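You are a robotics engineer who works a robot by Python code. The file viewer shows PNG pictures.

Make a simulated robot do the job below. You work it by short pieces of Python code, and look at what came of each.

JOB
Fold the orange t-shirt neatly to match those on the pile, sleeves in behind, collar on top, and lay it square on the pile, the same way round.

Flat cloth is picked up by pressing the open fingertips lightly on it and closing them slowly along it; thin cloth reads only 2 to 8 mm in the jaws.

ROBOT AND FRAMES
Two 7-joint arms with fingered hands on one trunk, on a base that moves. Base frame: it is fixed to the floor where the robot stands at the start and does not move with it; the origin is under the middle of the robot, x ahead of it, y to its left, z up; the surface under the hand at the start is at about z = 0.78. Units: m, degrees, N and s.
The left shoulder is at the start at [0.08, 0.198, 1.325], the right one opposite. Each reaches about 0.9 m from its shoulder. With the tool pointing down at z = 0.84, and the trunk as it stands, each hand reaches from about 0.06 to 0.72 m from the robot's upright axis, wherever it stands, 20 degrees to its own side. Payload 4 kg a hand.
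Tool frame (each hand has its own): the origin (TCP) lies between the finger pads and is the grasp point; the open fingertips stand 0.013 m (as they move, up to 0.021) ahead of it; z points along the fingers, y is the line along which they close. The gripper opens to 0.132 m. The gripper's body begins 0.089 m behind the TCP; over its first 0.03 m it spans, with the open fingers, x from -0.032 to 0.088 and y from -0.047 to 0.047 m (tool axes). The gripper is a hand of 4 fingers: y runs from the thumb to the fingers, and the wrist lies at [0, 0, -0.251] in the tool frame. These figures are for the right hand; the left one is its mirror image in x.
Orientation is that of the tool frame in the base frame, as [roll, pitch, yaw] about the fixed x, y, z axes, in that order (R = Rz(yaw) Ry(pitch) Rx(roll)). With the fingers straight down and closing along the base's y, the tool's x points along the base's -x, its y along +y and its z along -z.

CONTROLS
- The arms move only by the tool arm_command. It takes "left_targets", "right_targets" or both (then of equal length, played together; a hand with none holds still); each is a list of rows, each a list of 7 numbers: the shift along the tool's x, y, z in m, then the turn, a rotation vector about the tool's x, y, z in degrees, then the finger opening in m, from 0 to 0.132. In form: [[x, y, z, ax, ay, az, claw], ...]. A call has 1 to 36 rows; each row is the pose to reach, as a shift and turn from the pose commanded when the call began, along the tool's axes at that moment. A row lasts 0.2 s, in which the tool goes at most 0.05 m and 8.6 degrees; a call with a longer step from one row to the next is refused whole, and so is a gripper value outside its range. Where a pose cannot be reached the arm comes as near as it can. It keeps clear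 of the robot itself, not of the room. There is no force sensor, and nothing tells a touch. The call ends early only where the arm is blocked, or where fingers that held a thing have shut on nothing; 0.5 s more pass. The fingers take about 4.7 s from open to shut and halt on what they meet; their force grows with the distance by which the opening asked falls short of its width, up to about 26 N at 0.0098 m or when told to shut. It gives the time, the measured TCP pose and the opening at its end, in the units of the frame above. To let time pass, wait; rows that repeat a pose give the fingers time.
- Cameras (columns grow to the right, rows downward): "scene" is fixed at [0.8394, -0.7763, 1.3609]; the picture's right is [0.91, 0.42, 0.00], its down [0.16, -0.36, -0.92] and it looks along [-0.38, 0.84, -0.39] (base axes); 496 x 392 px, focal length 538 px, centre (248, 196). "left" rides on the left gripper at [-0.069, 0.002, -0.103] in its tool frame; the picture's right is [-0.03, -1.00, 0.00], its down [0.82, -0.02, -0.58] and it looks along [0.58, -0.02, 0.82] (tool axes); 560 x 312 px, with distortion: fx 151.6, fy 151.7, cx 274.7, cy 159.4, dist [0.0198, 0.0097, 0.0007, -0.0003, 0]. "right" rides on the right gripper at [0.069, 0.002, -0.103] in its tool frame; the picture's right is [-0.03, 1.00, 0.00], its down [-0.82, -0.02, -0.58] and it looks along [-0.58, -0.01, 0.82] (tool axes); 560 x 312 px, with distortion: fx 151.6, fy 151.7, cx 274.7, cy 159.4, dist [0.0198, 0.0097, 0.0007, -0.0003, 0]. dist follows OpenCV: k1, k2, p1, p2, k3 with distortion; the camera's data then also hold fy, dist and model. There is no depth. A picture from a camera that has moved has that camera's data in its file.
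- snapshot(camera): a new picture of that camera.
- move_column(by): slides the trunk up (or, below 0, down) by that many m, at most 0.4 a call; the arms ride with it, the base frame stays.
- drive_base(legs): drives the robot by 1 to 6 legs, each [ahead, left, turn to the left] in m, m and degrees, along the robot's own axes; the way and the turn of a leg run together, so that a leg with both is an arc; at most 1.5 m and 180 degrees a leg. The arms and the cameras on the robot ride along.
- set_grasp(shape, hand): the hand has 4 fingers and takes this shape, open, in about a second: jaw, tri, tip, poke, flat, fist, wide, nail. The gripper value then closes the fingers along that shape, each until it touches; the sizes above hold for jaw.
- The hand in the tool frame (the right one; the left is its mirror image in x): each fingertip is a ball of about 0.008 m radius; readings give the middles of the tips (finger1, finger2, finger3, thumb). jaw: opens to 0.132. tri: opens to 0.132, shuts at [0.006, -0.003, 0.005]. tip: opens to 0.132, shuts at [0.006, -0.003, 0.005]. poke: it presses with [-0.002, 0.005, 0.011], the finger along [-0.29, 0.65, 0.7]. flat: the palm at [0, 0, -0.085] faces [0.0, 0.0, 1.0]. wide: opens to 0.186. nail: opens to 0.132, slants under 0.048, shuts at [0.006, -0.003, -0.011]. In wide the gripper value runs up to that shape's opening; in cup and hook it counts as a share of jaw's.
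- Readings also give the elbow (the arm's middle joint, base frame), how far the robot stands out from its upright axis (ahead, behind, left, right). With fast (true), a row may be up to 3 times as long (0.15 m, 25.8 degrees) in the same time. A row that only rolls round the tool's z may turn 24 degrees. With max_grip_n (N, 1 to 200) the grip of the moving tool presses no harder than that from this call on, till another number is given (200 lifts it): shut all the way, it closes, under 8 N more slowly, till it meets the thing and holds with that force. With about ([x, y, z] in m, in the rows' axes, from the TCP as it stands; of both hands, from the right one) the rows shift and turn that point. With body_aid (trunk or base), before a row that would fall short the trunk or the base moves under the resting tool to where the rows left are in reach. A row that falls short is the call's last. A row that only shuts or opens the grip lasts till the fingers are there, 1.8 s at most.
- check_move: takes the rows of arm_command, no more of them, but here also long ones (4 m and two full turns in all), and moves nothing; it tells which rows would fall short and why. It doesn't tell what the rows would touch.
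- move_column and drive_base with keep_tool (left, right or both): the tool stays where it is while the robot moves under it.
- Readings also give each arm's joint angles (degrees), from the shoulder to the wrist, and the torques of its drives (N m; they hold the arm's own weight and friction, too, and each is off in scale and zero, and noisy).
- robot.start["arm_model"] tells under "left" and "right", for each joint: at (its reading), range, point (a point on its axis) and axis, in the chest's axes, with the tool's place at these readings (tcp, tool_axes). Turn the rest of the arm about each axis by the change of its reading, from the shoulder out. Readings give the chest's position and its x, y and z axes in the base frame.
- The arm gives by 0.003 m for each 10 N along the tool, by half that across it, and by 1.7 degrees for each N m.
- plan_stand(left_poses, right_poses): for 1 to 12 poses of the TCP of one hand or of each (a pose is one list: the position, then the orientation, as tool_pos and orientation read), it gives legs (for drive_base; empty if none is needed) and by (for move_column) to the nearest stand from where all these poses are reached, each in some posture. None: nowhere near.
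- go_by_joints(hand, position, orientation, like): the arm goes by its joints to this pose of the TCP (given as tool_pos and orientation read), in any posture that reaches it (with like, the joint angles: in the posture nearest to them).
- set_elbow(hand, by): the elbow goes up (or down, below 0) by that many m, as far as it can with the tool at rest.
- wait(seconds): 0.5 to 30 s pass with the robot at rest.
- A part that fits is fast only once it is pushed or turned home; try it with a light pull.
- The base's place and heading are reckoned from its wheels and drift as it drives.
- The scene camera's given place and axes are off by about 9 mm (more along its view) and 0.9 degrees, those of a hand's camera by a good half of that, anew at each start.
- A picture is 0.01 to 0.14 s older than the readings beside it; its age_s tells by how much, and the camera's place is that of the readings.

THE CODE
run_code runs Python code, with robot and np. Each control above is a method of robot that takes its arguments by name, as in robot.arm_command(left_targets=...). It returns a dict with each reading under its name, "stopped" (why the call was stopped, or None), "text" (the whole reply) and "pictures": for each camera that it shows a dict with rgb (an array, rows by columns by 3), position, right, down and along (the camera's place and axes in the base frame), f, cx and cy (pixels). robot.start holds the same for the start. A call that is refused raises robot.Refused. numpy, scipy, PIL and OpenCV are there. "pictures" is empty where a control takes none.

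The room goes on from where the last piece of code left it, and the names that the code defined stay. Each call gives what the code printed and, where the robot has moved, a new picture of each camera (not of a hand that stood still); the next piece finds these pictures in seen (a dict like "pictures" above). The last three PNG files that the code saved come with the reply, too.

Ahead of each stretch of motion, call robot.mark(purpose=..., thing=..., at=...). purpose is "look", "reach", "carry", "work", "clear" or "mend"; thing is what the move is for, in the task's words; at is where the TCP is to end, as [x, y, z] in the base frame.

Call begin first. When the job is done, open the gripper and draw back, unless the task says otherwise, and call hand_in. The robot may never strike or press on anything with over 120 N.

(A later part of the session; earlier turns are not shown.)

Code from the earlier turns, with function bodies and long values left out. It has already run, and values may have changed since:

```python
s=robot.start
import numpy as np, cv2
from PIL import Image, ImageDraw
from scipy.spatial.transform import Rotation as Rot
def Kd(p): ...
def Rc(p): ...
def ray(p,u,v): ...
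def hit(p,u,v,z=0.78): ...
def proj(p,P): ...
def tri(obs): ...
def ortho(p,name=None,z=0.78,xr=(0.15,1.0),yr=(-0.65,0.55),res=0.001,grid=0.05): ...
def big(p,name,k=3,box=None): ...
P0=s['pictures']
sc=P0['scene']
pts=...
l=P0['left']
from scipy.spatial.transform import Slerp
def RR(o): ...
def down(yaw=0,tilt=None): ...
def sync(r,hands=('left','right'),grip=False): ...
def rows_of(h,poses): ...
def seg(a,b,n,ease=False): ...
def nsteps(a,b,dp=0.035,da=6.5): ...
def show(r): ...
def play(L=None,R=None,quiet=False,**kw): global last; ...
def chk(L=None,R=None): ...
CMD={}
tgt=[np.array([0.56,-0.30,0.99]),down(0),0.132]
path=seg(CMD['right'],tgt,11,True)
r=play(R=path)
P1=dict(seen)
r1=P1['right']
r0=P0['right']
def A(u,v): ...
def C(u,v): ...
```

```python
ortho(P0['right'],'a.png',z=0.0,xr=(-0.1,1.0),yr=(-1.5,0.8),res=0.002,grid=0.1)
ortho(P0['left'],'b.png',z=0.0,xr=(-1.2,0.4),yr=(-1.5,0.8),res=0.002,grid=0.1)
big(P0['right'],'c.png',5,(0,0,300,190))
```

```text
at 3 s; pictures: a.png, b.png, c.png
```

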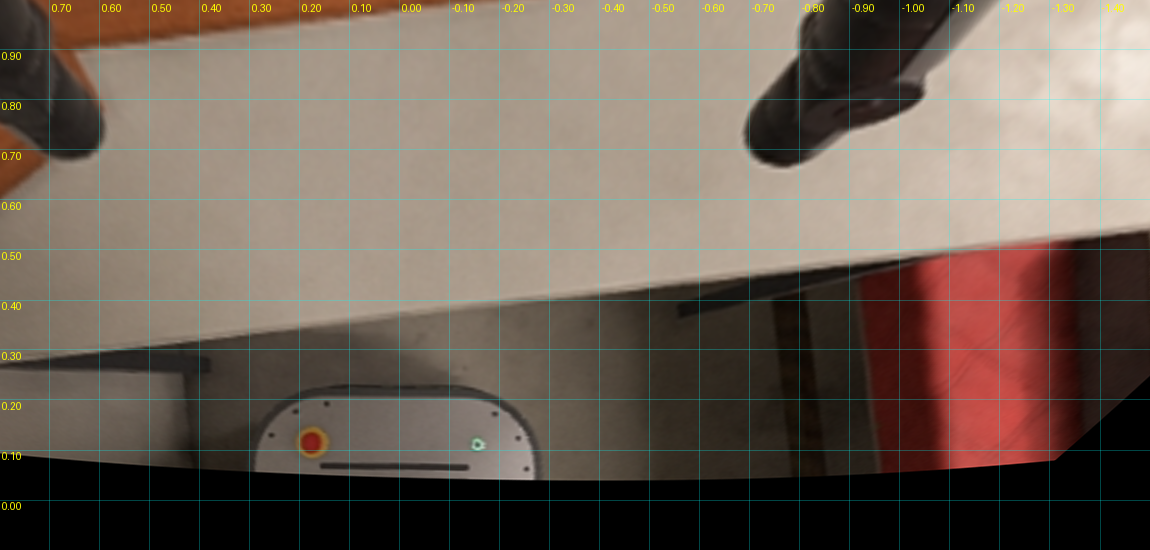

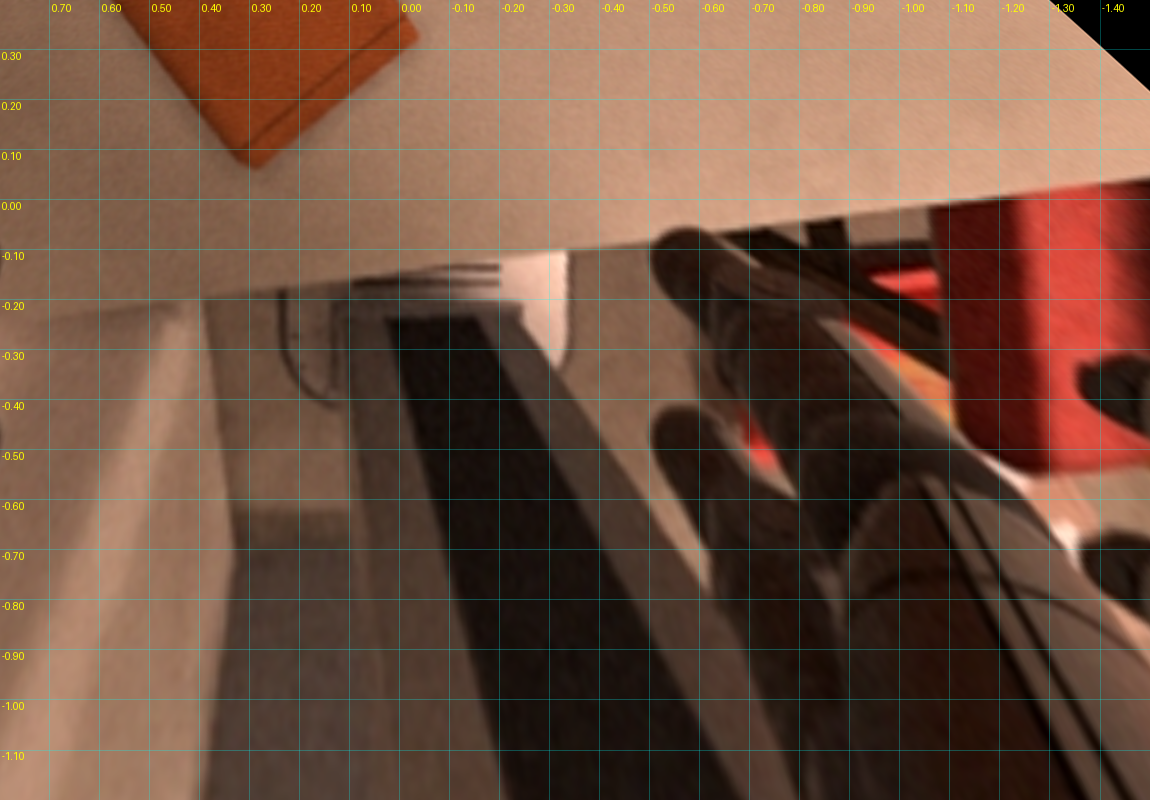

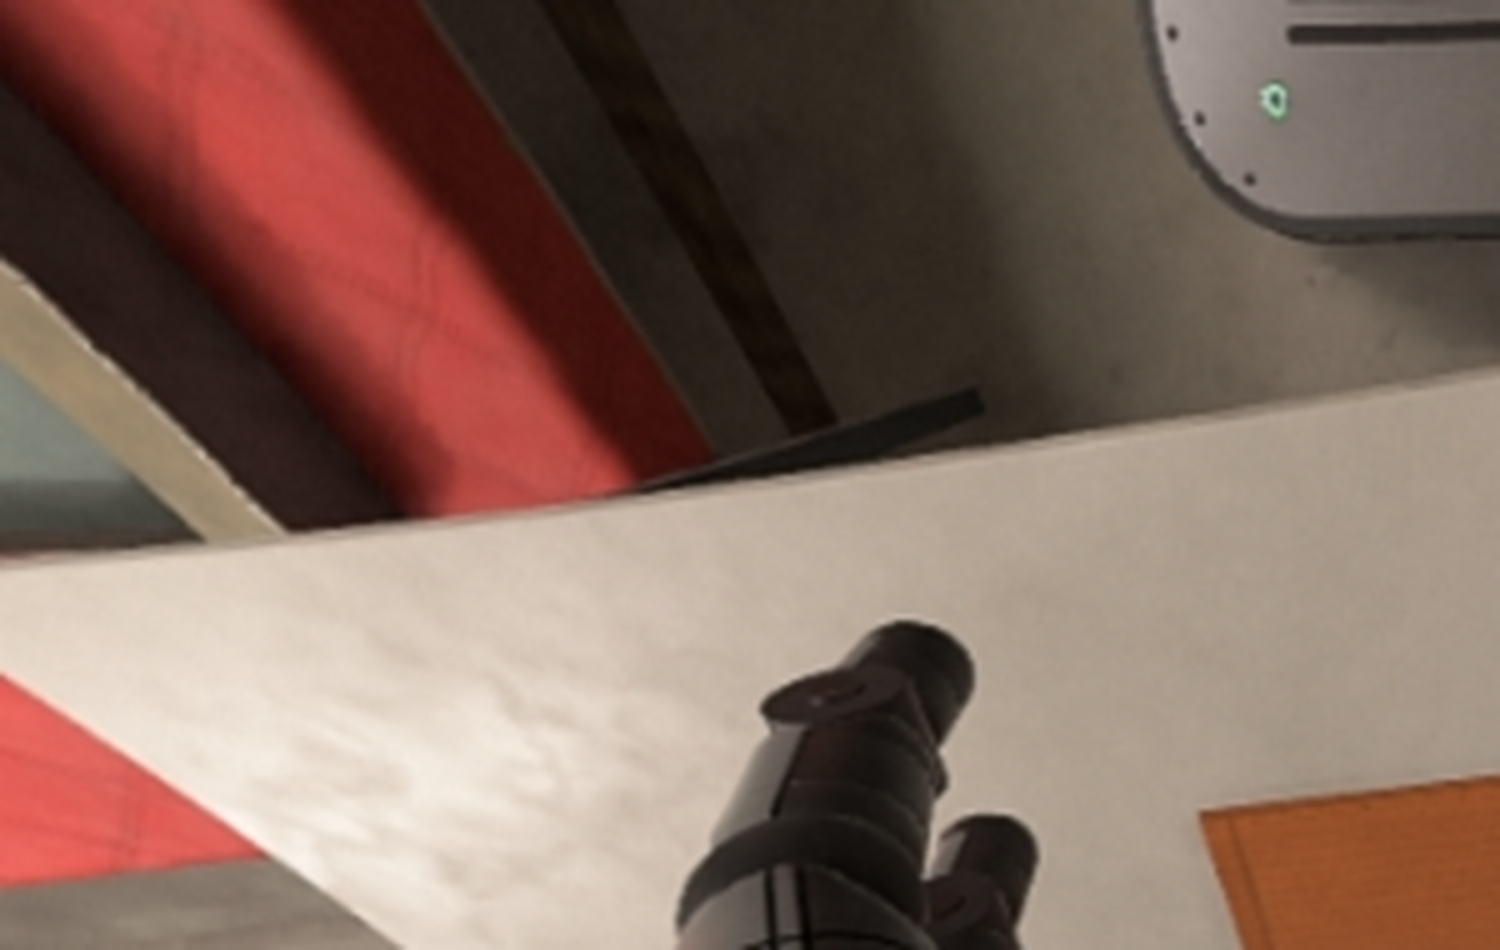

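```python
def tips(r,h):
    return RR(r[h+'_orientation']).apply(np.array(r[h+'_fingertips']))+np.array(r[h+'_tool_pos'])
def overlay(p,pts,name,k=4,box=None,rad=None):
    box=box or (0,0,p['rgb'].shape[1],p['rgb'].shape[0])
    im=Image.fromarray(p['rgb']).crop(box); im=im.resize((im.width*k,im.height*k),Image.LANCZOS); D=ImageDraw.Draw(im)
    for P in pts:
        u,v=proj(p,P)[0]; x=(u-box[0]+.5)*k; y=(v-box[1]+.5)*k
        q=3 if rad is None else rad*p['f']/((np.array(P)-p['position'])@p['along'])*k
        D.ellipse([x-q,y-q,x+q,y+q],outline=(0,255,0))
    im.save(name)
overlay(sc,list(tips(s,'left'))+list(tips(s,'right')),'a.png',8,(105,135,265,235),0.008)
overlay(P1['scene'],list(tips(last,'right')),'b.png',8,(145,250,275,360),0.008)
overlay(P1['right'],list(tips(last,'right')),'c.png',6,(150,105,410,205),0.008)
S1=last
```

```text
at 3 s; pictures: a.png, b.png, c.png
```

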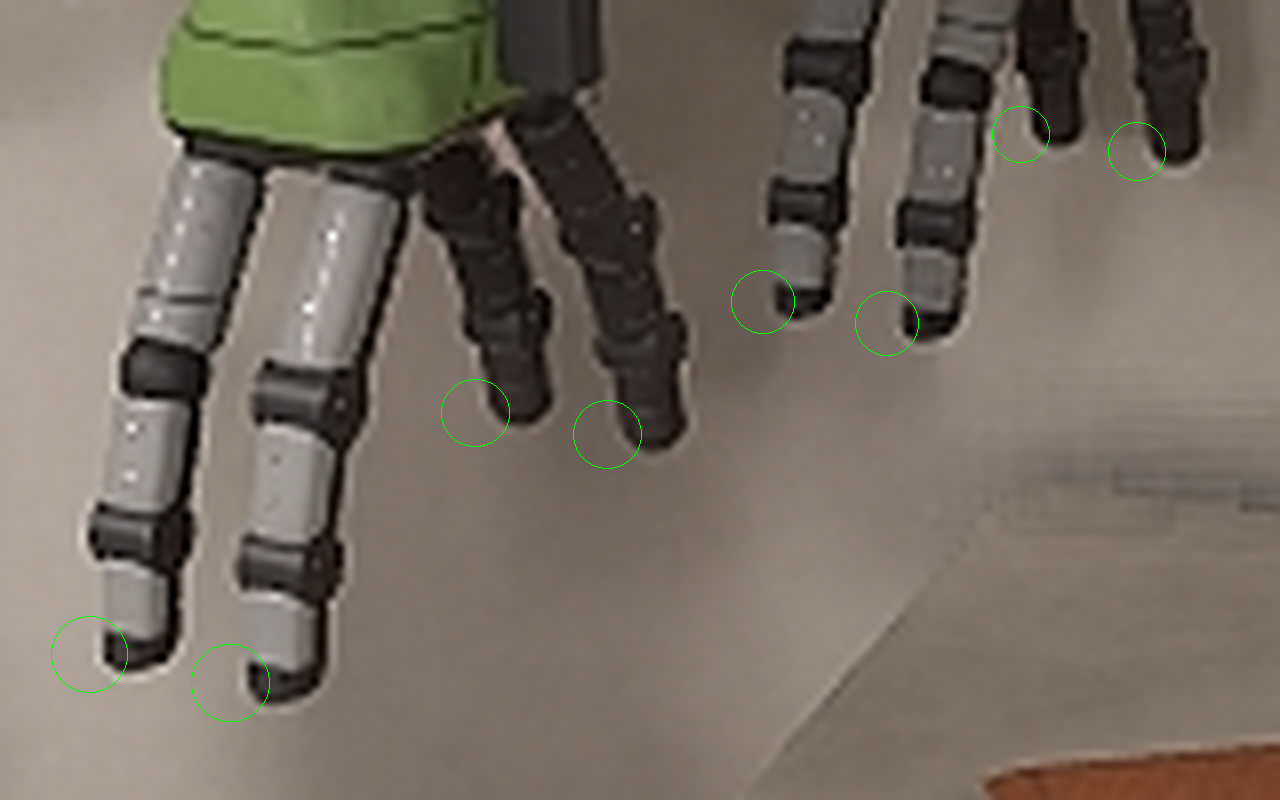

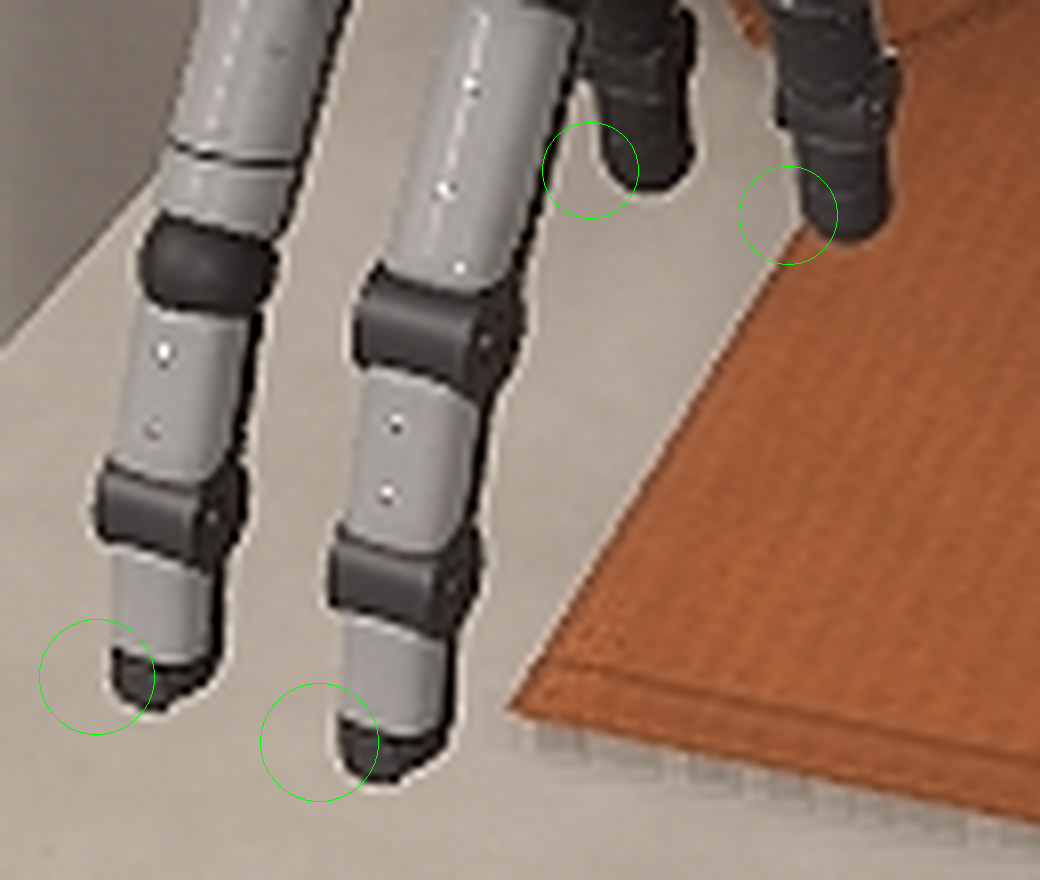

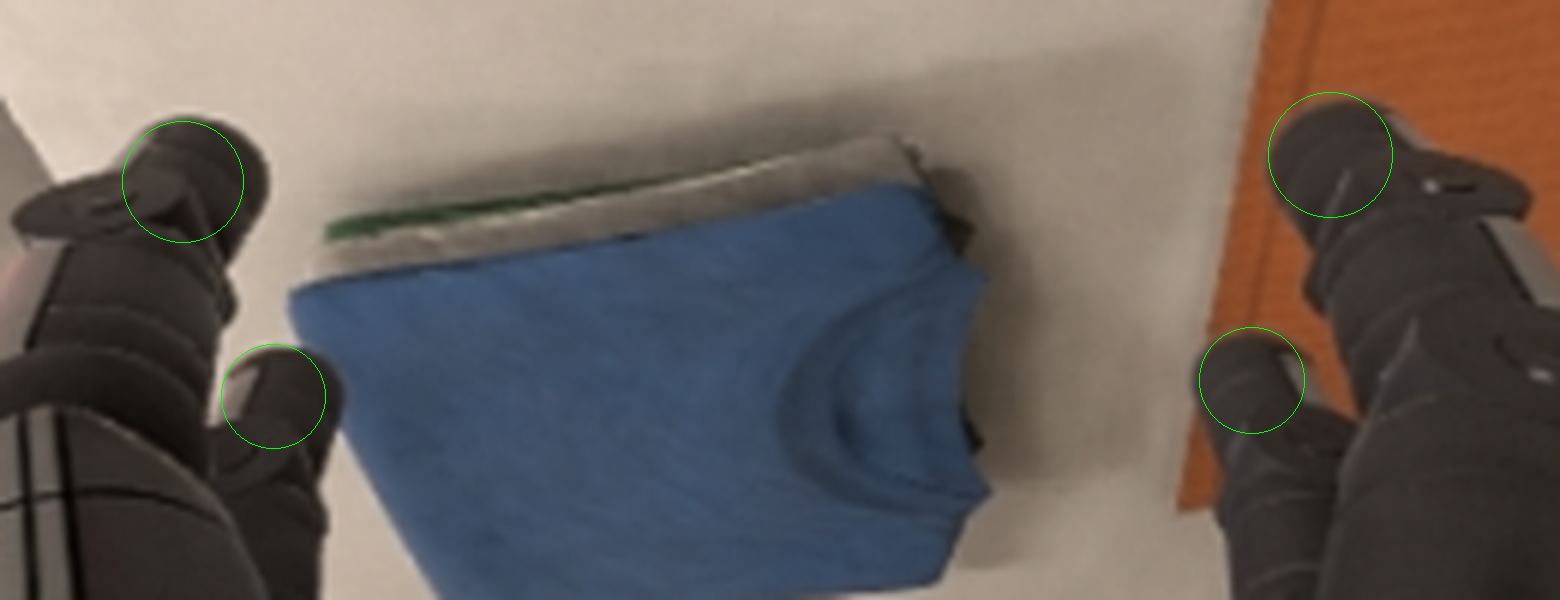

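```python
from scipy.optimize import least_squares
CAL={k:np.zeros(6) for k in ('scene','left','right')}
def cal(p,name,x=None):
    x=CAL[name] if x is None else x
    R=Rc(p); q=dict(p); q['position']=np.array(p['position'])+R.T@x[:3]
    R2=Rot.from_rotvec(x[3:]).as_matrix()@R
    q['right'],q['down'],q['along']=R2; return q
def T3(u,v): return np.array([u/3-.33,v/3-.33])
def Z(b,k,u,v): return np.array([b[0]+u/k-.5,b[1]+v/k-.5])
known=[]
def addk(p,name,T,pix):
    pr=proj(p,T)
    for px in pix:
        i=np.argmin(np.linalg.norm(pr+np.array([5.5,-2.5])*(name=='scene')-px,axis=1)); known.append((p,name,T[i],px))
addk(sc,'scene',np.vstack([tips(s,'left'),tips(s,'right')]),[Z((105,135),8,*a) for a in [(139,635),(284,665),(519,392),(653,415),(804,287),(930,310),(1058,119),(1175,137)]])
addk(P1['scene'],'scene',tips(S1,'right'),[Z((145,250),8,*a) for a in [(162,655),(390,725),(647,145),(846,193)]])
addk(r1,'right',tips(S1,'right'),[Z((150,105),6,*a) for a in [(203,180),(290,398),(1332,163),(1246,386)]])
obs={}
for k,(u,v) in pts.items(): obs[k]=[(sc,'scene',T3(u,v))]
for k,a in {'hemN':(720,487),'hemF':(797,716),'slN_top':(1274,288),'slF_bot':(1019,718)}.items(): obs[k].append((r0,'right',T3(*a)))
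for k,a in {'pitN':(911,128),'slN_bot':(936,207),'slN_top':(778,335)}.items(): obs[k].append((l,'left',T3(*a)))
for k,a in {'hemN':(1135,73),'hemF':(1039,571),'slF_bot':(1345,573),'slF_top':(1430,607),'pitF':(1381,543)}.items(): obs[k].append((r1,'right',T3(*a)))
names=list(obs); X0=np.array([hit(sc,*obs[k][0][2])[:2] for k in names])
cams=['scene','left','right']
def res(x):
    c={n:x[6*i:6*i+6] for i,n in enumerate(cams)}; z=x[18]; X=x[19:].reshape(-1,2); out=[]
    for n in cams:
        sg=np.array([.006,.006,.01,.012,.012,.012])*(1 if n=='scene' else .55); out+=list(c[n]/sg)
    out.append((z-0.783)/0.005)
    for p,n,T,px in known: out+=list((proj(cal(p,n,c[n]),T)[0]-px)/(0.7 if n=='scene' else 2))
    for k,xy in zip(names,X):
        for p,n,px in obs[k]: out+=list((proj(cal(p,n,c[n]),[*xy,z])[0]-px)/0.7)
    return np.array(out)
sol=least_squares(res,np.r_[np.zeros(18),0.783,X0.ravel()])
x=sol.x; print('rms',np.sqrt(np.mean(sol.fun**2)),'z',x[18])
for i,n in enumerate(cams): CAL[n]=x[6*i:6*i+6]; print(n,(CAL[n][:3]*1000).round(1),np.degrees(CAL[n][3:]).round(2))
LM={k:xy for k,xy in zip(names,x[19:].reshape(-1,2))}
O=(LM['hemN']+LM['hemF'])/2
ax=(LM['colN']+LM['colF'])/2-O; U=ax/np.linalg.norm(ax); V=np.array([U[1],-U[0]])
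print('O',O,'angle',np.degrees(np.arctan2(V[1],V[0])))
for k in names: print(k,LM[k].round(3),'u,v',round((LM[k]-O)@U,3),round((LM[k]-O)@V,3))
r1c=cal(r1,'right');r0c=cal(r0,'right')
for n,a,b in [('colN',(942,357),(398,462)),('colF',(947,610),(510,640)),('shF',(886,716),(475,735))]: print(n,tri([(r1c,*A(*a)),(r0c,*C(*b))]))
ortho(r1c,'b.png',z=0.838,xr=(0.5,0.95),yr=(-0.55,-0.1),res=0.0005)
```

```text
rms 0.39227506024773207 z 0.7838488687520313
scene [-5.8  0.4 -1.5] [ 0.23  0.25 -0.22]
left [-0.  -3.  -2.8] [-0.22 -0.02  0.04]
right [-1.3 -0.1 -2.3] [-0.02 -0.18  0.24]
O [ 0.6419526  -0.12183339] angle 7.1977719468947
hemN [ 0.463 -0.143] u,v 0.001 -0.18
hemF [ 0.821 -0.101] u,v -0.001 0.18
pitN [0.425 0.146] u,v 0.293 -0.182
pitF [0.787 0.185] u,v 0.286 0.182
slN_top [0.317 0.218] u,v 0.378 -0.28
slN_bot [0.391 0.128] u,v 0.279 -0.217
slF_top [0.872 0.28 ] u,v 0.37 0.279
slF_bot [0.826 0.18 ] u,v 0.276 0.221
colN [0.522 0.36 ] u,v 0.493 -0.059
colF [0.639 0.374] u,v 0.492 0.059
shN [0.437 0.304] u,v 0.448 -0.15
shF [0.738 0.34 ] u,v 0.446 0.153
star [0.605 0.177] u,v 0.302 0.001
colN (array([ 0.65583224, -0.22302458,  0.83099673]), [array([ 0., -0.]), array([-0., -0.])])
colF (array([ 0.75820902, -0.20860475,  0.83182748]), [array([-0.1, -0.2]), array([0.1, 0.1])])
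shF (array([ 0.80325307, -0.22666491,  0.84049009]), [array([-0. , -0.1]), array([0. , 0.1])])
at 3 s; pictures: b.png
```

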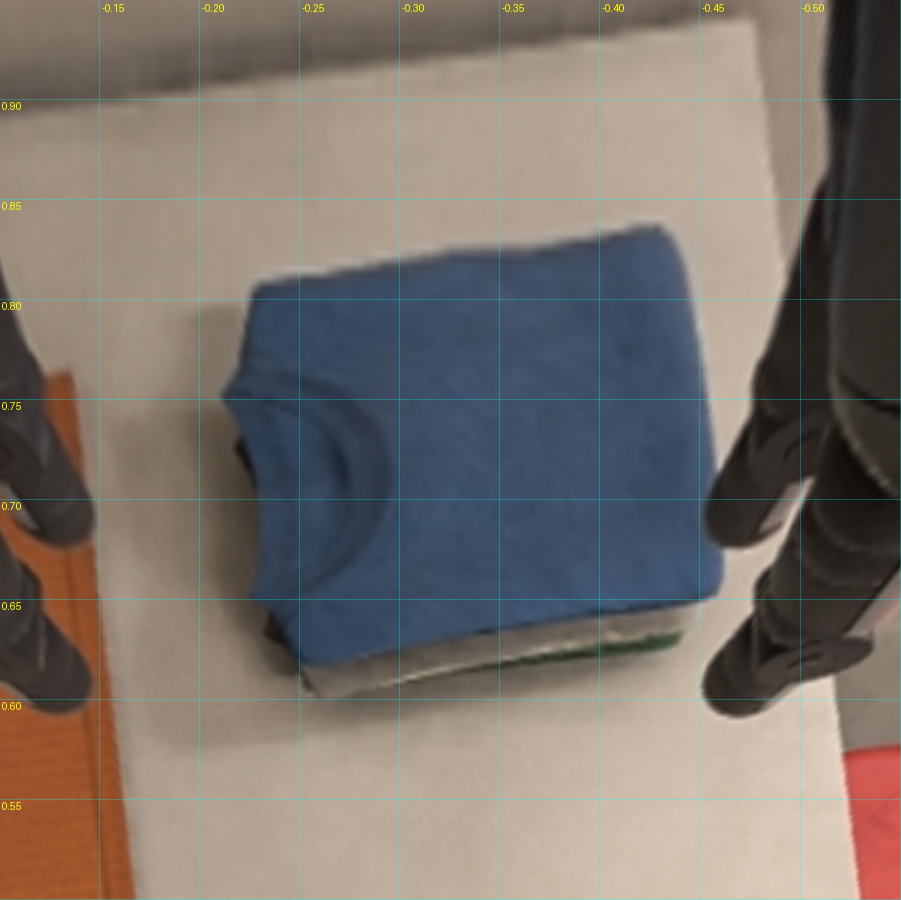

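```python
ANG=7.0
U3=np.array([-np.sin(np.radians(ANG)),np.cos(np.radians(ANG)),0]);V3=np.array([U3[1],-U3[0],0]);O3=np.array([*O,0]);EZ=np.array([0,0,1.])
def W(u,v,z): return O3+u*U3+v*V3+z*EZ
def Rh(tilt=0,ang=ANG):  # fingers closing across the shirt; tilt>0: fingers point away from robot
    u=np.array([-np.sin(np.radians(ang)),np.cos(np.radians(ang)),0])
    return down(ang+90,-u*tilt)
print(Rh(30).apply([0,0,1]),Rh(0).apply([1,0,0]))
def both(v,z,t=0,g=0.0): return [W(.43,v,z),Rh(t),g],[W(.03,v,z),Rh(t),g]
seq=[both(-.095,.86,0,.06),both(-.095,.794,0,.06),both(-.12,1.0,15),both(-.14,1.19,35),both(0.03,0.99,35),both(-.16,.80,40)]
for n in range(1,len(seq)+1):
    print(n,chk([a[0] for a in seq[:n]],[a[1] for a in seq[:n]])[:400]);print()
for phi in (7,20,30,40):
  for c in ([.48,0.05],[.48,-0.1],[.58,0.03]):
    d=np.array([np.cos(np.radians(phi)),np.sin(np.radians(phi)),0]);cc=np.array([*c,0.80])
    L=[[cc+d*.07+[0,.1,.1],down(phi),.06],[cc+d*.07,down(phi),.06],[cc+d*.07+EZ*.3,down(phi),.0]];R=[[cc-d*.07+[0,-.1,.1],down(phi),.06],[cc-d*.07,down(phi),.06],[cc-d*.07+EZ*.3,down(phi),.0]]
    print(phi,c,chk(L,R).split('fingertips')[0][:400])
```

```text
[ 0.49627308  0.06093467 -0.8660254 ] [ 0.12186934 -0.99254615  0.        ]
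1 every row is in reach
left fingertips at the last pose, as now bent (base frame): [[0.419, 0.302, 0.855], [0.424, 0.266, 0.855], [0.57, 0.285, 0.856], [0.566, 0.32, 0.856]]
right fingertips at the last pose, as now bent (base frame): [[0.472, -0.131, 0.855], [0.468, -0.095, 0.855], [0.615, -0.077, 0.855], [0.619, -0.113, 0.855]]

2 every row is in reach
left fingertips at the last pose, as now bent (base frame): [[0.419, 0.302, 0.789], [0.424, 0.266, 0.789], [0.57, 0.285, 0.79], [0.566, 0.32, 0.79]]
right fingertips at the last pose, as now bent (base frame): [[0.472, -0.131, 0.789], [0.468, -0.095, 0.789], [0.615, -0.077, 0.789], [0.619, -0.113, 0.789]]

3 every row is in reach
left fingertips at the last pose, as now bent (base frame): [[0.398, 0.299, 0.976], [0.402, 0.264, 0.976], [0.544, 0.281, 1.015], [0.54, 0.317, 1.015]]
right fingertips at the last pose, as now bent (base frame): [[0.451, -0.133, 0.976], [0.447, -0.098, 0.976], [0.589, -0.08, 1.015], [0.593, -0.116, 1.015]]

4 left hand would fall short: row 4 (row 4: joint 3, 6 at its end (1 is at the shoulder); short by 0.01 m and 1.0 degrees; the last pose is in reach with the trunk moved by 0.05 m; with body_aid the robot looks for a place from which the rows are in reach)
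left fingertips at the last pose, as now bent (base frame): [[0.39, 0.299, 1.144], [0.395, 0.263, 1.144], [0.515, 0.278, 1.229], [0.51, 0.313, 1.

5 left hand would fall short: row 4 (row 4: joint 3, 6 at its end (1 is at the shoulder); short by 0.01 m and 1.0 degrees; another posture of the arm reaches the last pose; with body_aid the robot looks for a place from which the rows are in reach)
left fingertips at the last pose, as now bent (base frame): [[0.559, 0.319, 0.944], [0.564, 0.284, 0.944], [0.684, 0.299, 1.029], [0.679, 0.334, 1.029]]


6 left hand would fall short: row 4, 6 (row 4: joint 3, 6 at its end (1 is at the shoulder); short by 0.01 m and 1.0 degrees; the last pose is in reach with the trunk moved by -0.05 m; with body_aid the robot looks for a place from which the rows are in reach)
left fingertips at the last pose, as now bent (base frame): [[0.375, 0.297, 0.749], [0.379, 0.261, 0.749], [0.492, 0.275, 0.844], [0.487, 0.3

7 [0.48, 0.05] left hand would fall short: row 2, 3 (row 2: the arm would meet the other arm; short by 0.009 m and 0.0 degrees; another posture of the arm reaches the last pose; with body_aid the robot looks for a place from which the rows are in reach)
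right hand would fall short: row 2, 3 (row 2: the arm would meet the other arm; short by 0.022 m and 0.0 degrees; the last pose is in reach with the trunk moved 
7 [0.48, -0.1] left hand would fall short: row 3 (row 3: the arm would meet the other arm; short by 0.056 m and 0.0 degrees; another posture of the arm reaches the last pose; with body_aid the robot looks for a place from which the rows are in reach)
right hand would fall short: row 3 (row 3: joint 3, 6 at its end (1 is at the shoulder); short by 0.108 m and 0.0 degrees; no clear posture reaches the last pose fr
7 [0.58, 0.03] left hand would fall short: row 2, 3 (row 2: the arm would meet the other arm; short by 0.031 m and 0.0 degrees; another posture of the arm reaches the last pose; with body_aid the robot looks for a place from which the rows are in reach)
right hand would fall short: row 2, 3 (row 2: the arm would meet the other arm; short by 0.024 m and 0.0 degrees; another posture of the arm reaches the last pos
20 [0.48, 0.05] left hand would fall short: row 3 (row 3: the arm would meet the other arm; short by 0.04 m and 0.0 degrees; another posture of the arm reaches the last pose; with body_aid the robot looks for a place from which the rows are in reach)
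right hand would fall short: row 3 (row 3: joint 3, 6 at its end (1 is at the shoulder); short by 0.08 m and 0.0 degrees; the last pose is in reach with the trunk mo
20 [0.48, -0.1] right hand would fall short: row 3 (row 3: joint 3, 6 at its end (1 is at the shoulder); short by 0.109 m and 0.0 degrees; no clear posture reaches the last pose from here; it does with the base -0.141 m ahead and 0.141 to the left; it does with the tool turned by [10.0, -28.0, 0.0] degrees about the base axes; with body_aid the robot looks for a place from which the rows are in reach)
left 
20 [0.58, 0.03] left hand would fall short: row 3 (row 3: joint 3, 4 at its end (1 is at the shoulder); short by 0.263 m and 0.0 degrees; another posture of the arm reaches the last pose; with body_aid the robot looks for a place from which the rows are in reach)
right hand would fall short: row 2, 3 (row 2: the arm would meet the other arm; short by 0.01 m and 0.0 degrees; another posture of the arm reaches the 
30 [0.48, 0.05] right hand would fall short: row 3 (row 3: joint 3, 6 at its end (1 is at the shoulder); short by 0.081 m and 0.0 degrees; the last pose is in reach with the trunk moved by 0.1 m; with body_aid the robot looks for a place from which the rows are in reach)
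left 
30 [0.48, -0.1] right hand would fall short: row 3 (row 3: joint 3, 6 at its end (1 is at the shoulder); short by 0.107 m and 0.0 degrees; no clear posture reaches the last pose from here; it does with the base -0.141 m ahead and 0.141 to the left; it does with the tool turned by [15.0, -26.0, 0.0] degrees about the base axes; with body_aid the robot looks for a place from which the rows are in reach)
left 
30 [0.58, 0.03] every row is in reach
left 
40 [0.48, 0.05] left hand would fall short: row 3 (row 3: joint 3, 6 at its end (1 is at the shoulder); short by 0.008 m and 0.0 degrees; the last pose is in reach with the trunk moved by 0.05 m; with body_aid the robot looks for a place from which the rows are in reach)
right hand would fall short: row 3 (row 3: joint 3, 6 at its end (1 is at the shoulder); short by 0.081 m and 0.0 degrees; the last pose is in r
40 [0.48, -0.1] right hand would fall short: row 3 (row 3: joint 3, 6 at its end (1 is at the shoulder); short by 0.106 m and 0.0 degrees; no clear posture reaches the last pose from here; it does with the base -0.141 m ahead and 0.141 to the left; it does with the tool turned by [19.0, -23.0, 0.0] degrees about the base axes; with body_aid the robot looks for a place from which the rows are in reach)
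left 
40 [0.58, 0.03] every row is in reach
left
at 3 s; pictures: scene
```

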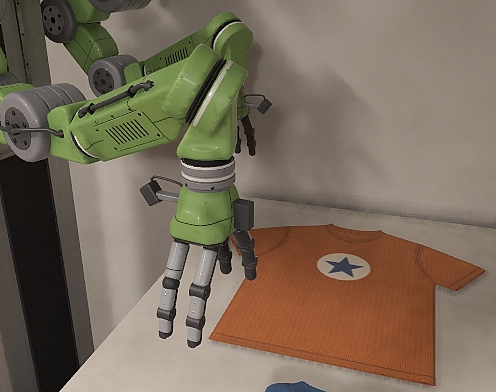

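```python
def ss(t): t=np.clip(t,0,1); return 0.45*t+0.55*t*t*(3-2*t)
def approach(a,b,n,f=0.88):
    sl=Slerp([0,1],Rot.concatenate([a[1],b[1]]));out=[]
    for i in range(1,n+1):
        t=i/n; h=ss(t/f); zt=ss(t)**1.3
        p=np.array(a[0])*(1-h)+np.array(b[0])*h; p[2]=a[0][2]*(1-zt)+b[0][2]*zt
        out.append([p,sl(h),a[2]+(b[2]-a[2])*min(1,t/f)])
    return out
UL,UR,VF=0.431,0.031,-0.096
Lp=approach(CMD['left'],[W(UL,VF,0.815),Rh(),0.06],18);Rp=approach(CMD['right'],[W(UR,VF,0.815),Rh(),0.06],18)
print(chk(Lp,Rp)[:200])
robot.mark(purpose='reach',thing='orange t-shirt, near fold line at shoulder and hem',at=[float(v) for v in W(UR,VF,0.795)])
r=play(Lp,Rp)
for h in ('left','right'): print(r[h+'_fingertips'],tips(r,h).round(4).tolist(),r[h+'_joint torques'])
```

```text
every row is in reach
left fingertips at the last pose, as now bent (base frame): [[0.418, 0.303, 0.81], [0.422, 0.267, 0.81], [0.569, 0.285, 0.811], [0.565, 0.321, 0.811]]
right fingertips at the las
stopped None t 7.9
  left [0.4942, 0.2945, 0.8157] [179.9, -0.1, -82.9] w 0.0595 q [13.3, -3.2, 38.7, 66.8, 134.3, 128.1, -51.9] el [0.194, 0.224, 1.039]
  right [0.5425, -0.1029, 0.8152] [-180.0, -0.1, -83.1] w 0.0602 q [-11.6, 0.3, 59.3, 31.1, 144.2, 110.3, -31.0] el [0.241, -0.164, 1.1]
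  chest [0.0032, 0.0007, 1.322] base [0.002, 0.002, 0.2]
[[-0.0183, 0.0376, 0.0058], [0.0185, 0.0387, 0.0053], [0.0183, -0.0375, 0.0048], [-0.0177, -0.0385, 0.0048]] [[0.4546, 0.308, 0.8099], [0.4581, 0.2713, 0.8105], [0.5337, 0.281, 0.8109], [0.5302, 0.3168, 0.8108]] [-0.43, 9.57, 10.6, 5.3, -0.01, 0.09, 0.1]
[[0.0186, 0.0383, 0.005], [-0.0185, 0.0385, 0.0049], [-0.0178, -0.0381, 0.0047], [0.0179, -0.0376, 0.0051]] [[0.5067, -0.126, 0.8102], [0.5021, -0.0892, 0.8103], [0.5782, -0.0807, 0.8105], [0.582, -0.1162, 0.8101]] [0.37, 13.66, 12.23, 6.4, 0.0, 0.12, -0.09]
at 8 s; pictures: scene, right, left
```

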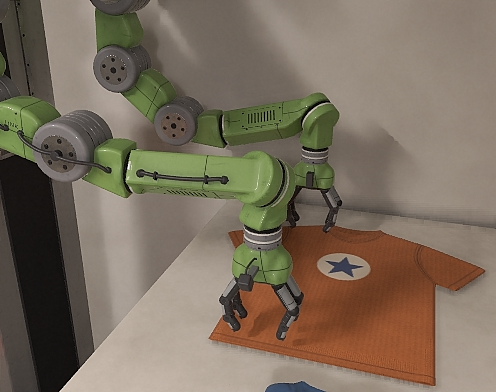

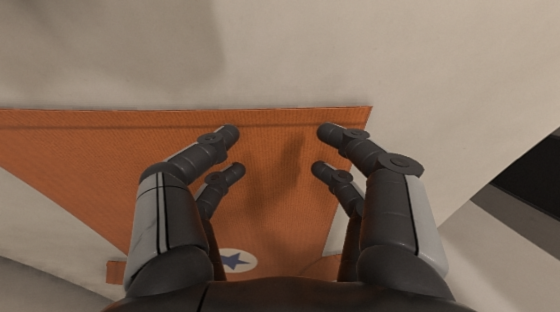

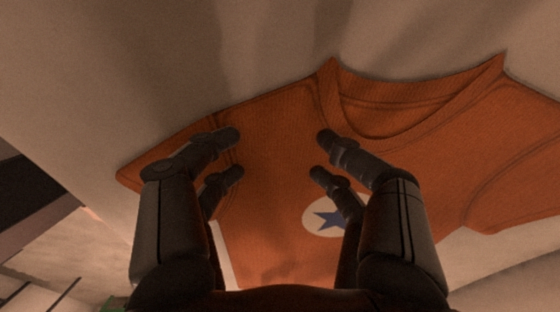

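```python
P2=dict(seen);S2=last
for h in ('left','right'):
    T=tips(S2,h);T[:,2]=0.784
    overlay(cal(P2[h],h),T,h+'.png',3)
lc=cal(P2['left'],'left');rc=cal(P2['right'],'right');scc=cal(sc,'scene')
print(tri([(rc,373,106.5),(r0c,*T3(720,487)),(r1c,*T3(1135,73))]))
print(tri([(lc,333,56),(scc,*T3(*pts['colN']))]),tri([(lc,505,52),(scc,*T3(*pts['colF']))]))
big(P2['left'],'c.png',6,(290,30,560,170))
```

```text
(array([ 0.46153955, -0.14333476,  0.78380072]), [array([-0.8, -0.5]), array([-0. ,  0.1]), array([ 0.6, -0.8])])
(array([0.52266842, 0.36921118, 0.78070627]), [array([-4.8,  1.3]), array([ 1.3, -0.3])]) (array([0.63825901, 0.38425235, 0.7808084 ]), [array([-7.2,  2. ]), array([ 0.7, -0.7])])
at 8 s; pictures: left.png, right.png, c.png
```

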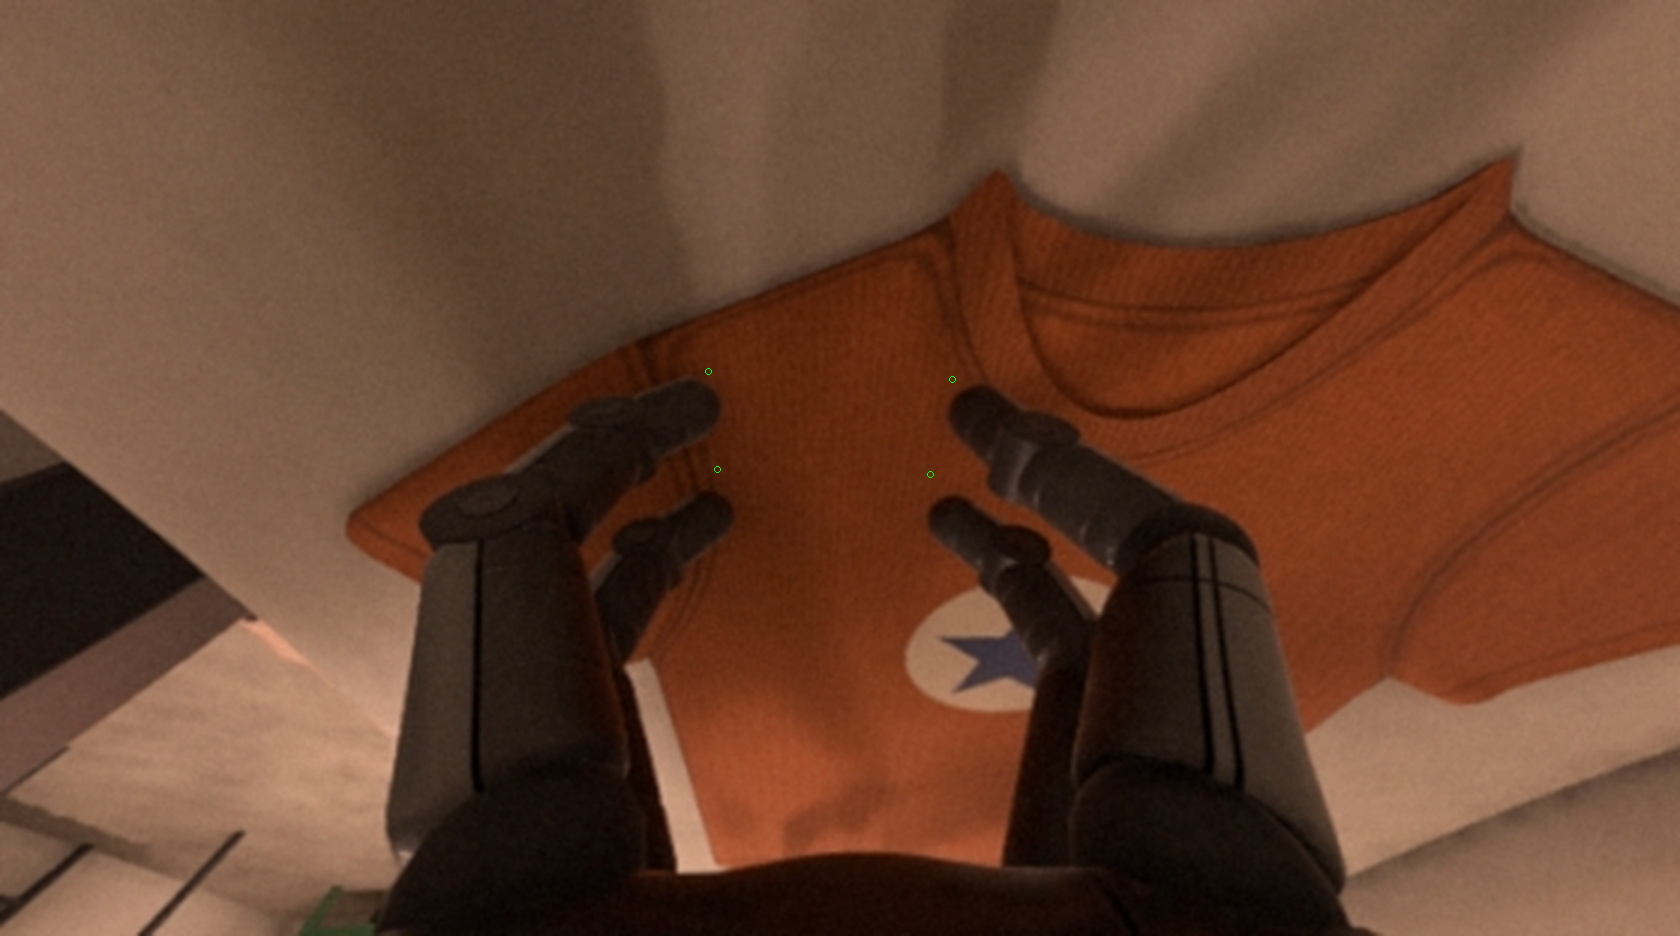

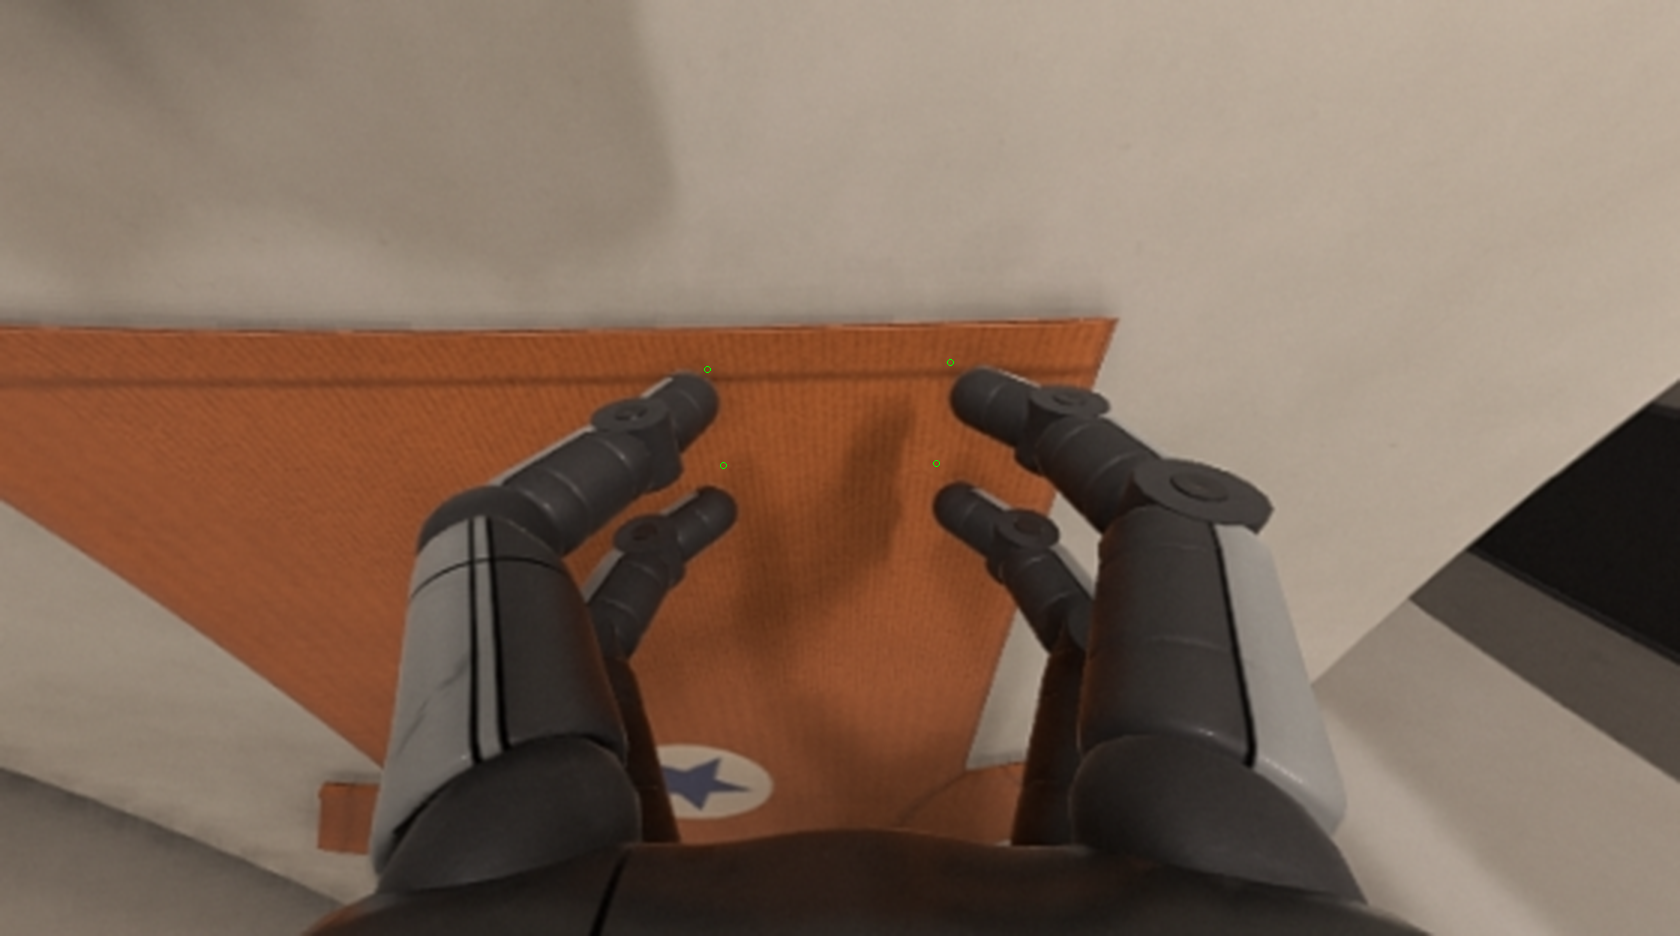

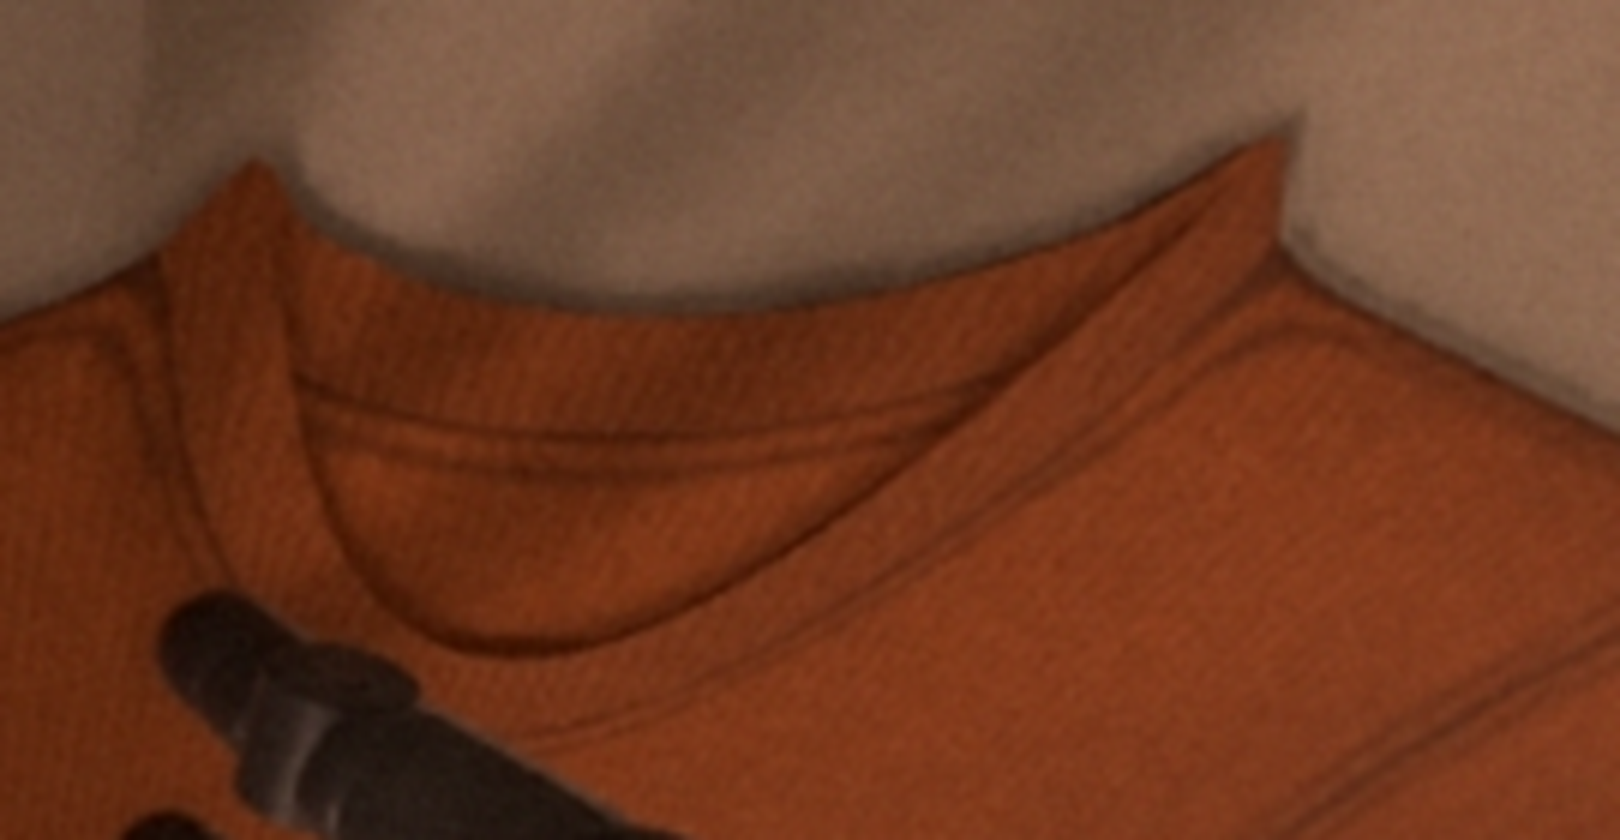

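```python
UL=0.435
zs=[0.806,0.799,0.7955,0.7935]
r=play([[W(UL,VF,z),Rh(),0.06] for z in zs],[[W(UR,VF,z),Rh(),0.06] for z in zs])
for h in ('left','right'): print(r[h+'_fingertips'],tips(r,h).round(4).tolist(),r[h+'_joint torques'])
```

```text
stopped None t 9.1
  left [0.4936, 0.2983, 0.7959] [180.0, -0.2, -82.9] w 0.0596 q [13.8, -1.8, 35.3, 65.9, 137.3, 123.4, -49.5] el [0.194, 0.226, 1.034]
  right [0.5422, -0.103, 0.796] [-180.0, -0.1, -83.1] w 0.0602 q [-11.6, 1.8, 55.5, 30.8, 146.0, 106.7, -29.2] el [0.243, -0.164, 1.094]
  chest [0.0021, 0.0005, 1.3221] base [0.002, 0.002, 0.2]
[[-0.0183, 0.0376, 0.0058], [0.0185, 0.0387, 0.0053], [0.0183, -0.0375, 0.0048], [-0.0177, -0.0385, 0.0048]] [[0.454, 0.3118, 0.79], [0.4575, 0.2751, 0.7907], [0.5331, 0.2848, 0.7912], [0.5296, 0.3206, 0.791]] [-0.81, 9.12, 8.92, 4.02, 0.11, -0.01, 0.12]
[[0.0186, 0.0383, 0.005], [-0.0185, 0.0385, 0.0049], [-0.0178, -0.0381, 0.0047], [0.0179, -0.0376, 0.0051]] [[0.5064, -0.1261, 0.791], [0.5018, -0.0893, 0.7911], [0.5779, -0.0808, 0.7913], [0.5817, -0.1163, 0.7909]] [0.74, 12.72, 10.17, 5.04, 0.0, 0.06, -0.11]
at 9 s; pictures: scene, right, left
```

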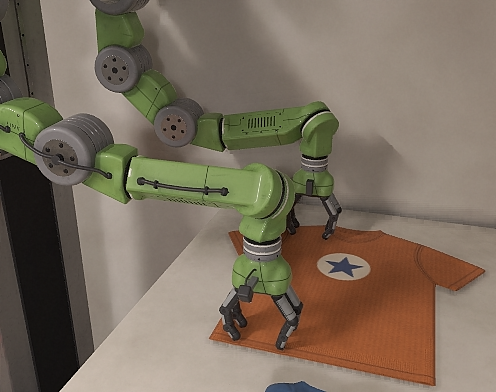

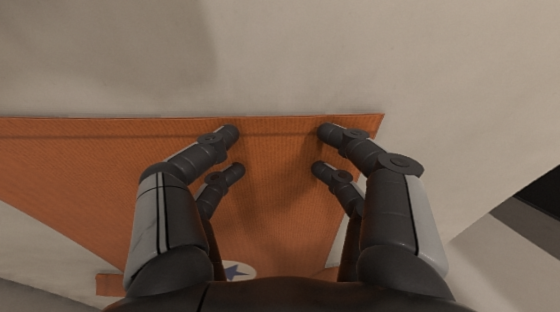

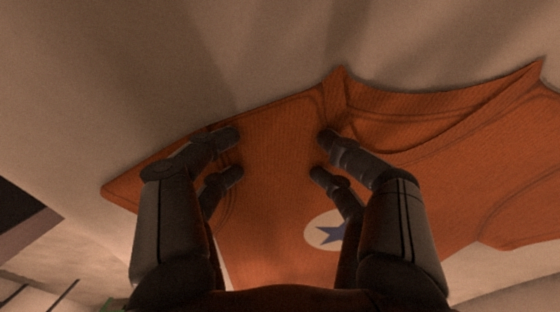

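```python
robot.mark(purpose='work',thing='pinch the orange t-shirt along its near fold line',at=[float(v) for v in W(UR,VF,0.795)])
gs=list(np.linspace(0.055,0.0,12))+[0.0]
r=play([[W(UL,VF,0.7935),Rh(),g] for g in gs],[[W(UR,VF,0.7935),Rh(),g] for g in gs])
for h in ('left','right'): print(r[h+'_fingertips'],r[h+'_joint torques'])
def shots(k=3,names=('scene','left','right')):
    out={}
    for n in names:
        p=robot.snapshot(camera=n)['pictures'][n]; out[n]=cal(p,n); big(p,n+'_b.png',k)
    return out
Q=shots()
```

```text
stopped None t 14.1
  left [0.4936, 0.2982, 0.7955] [180.0, -0.2, -82.9] w 0.0106 q [13.8, -1.9, 35.3, 65.9, 137.3, 123.3, -49.5] el [0.194, 0.225, 1.034]
  right [0.5422, -0.1031, 0.7948] [-180.0, -0.1, -83.1] w 0.0116 q [-11.6, 1.8, 55.4, 30.8, 146.1, 106.6, -29.2] el [0.243, -0.164, 1.094]
  chest [0.0025, 0.0005, 1.322] base [0.002, 0.002, 0.2]
[[-0.0182, 0.0071, 0.0022], [0.0186, 0.0068, 0.0024], [0.0172, -0.0091, 0.0033], [-0.0181, -0.009, 0.0032]] [-0.24, 8.82, 8.97, 4.1, 0.02, 0.0, 0.14]
[[0.0181, 0.0072, 0.002], [-0.0177, 0.0086, 0.0033], [-0.018, -0.0082, 0.0027], [0.0181, -0.0096, 0.0037]] [0.51, 13.58, 10.49, 5.45, -0.07, 0.08, -0.05]
at 15 s; pictures: scene, right, left, scene_b.png, left_b.png, right_b.png
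```

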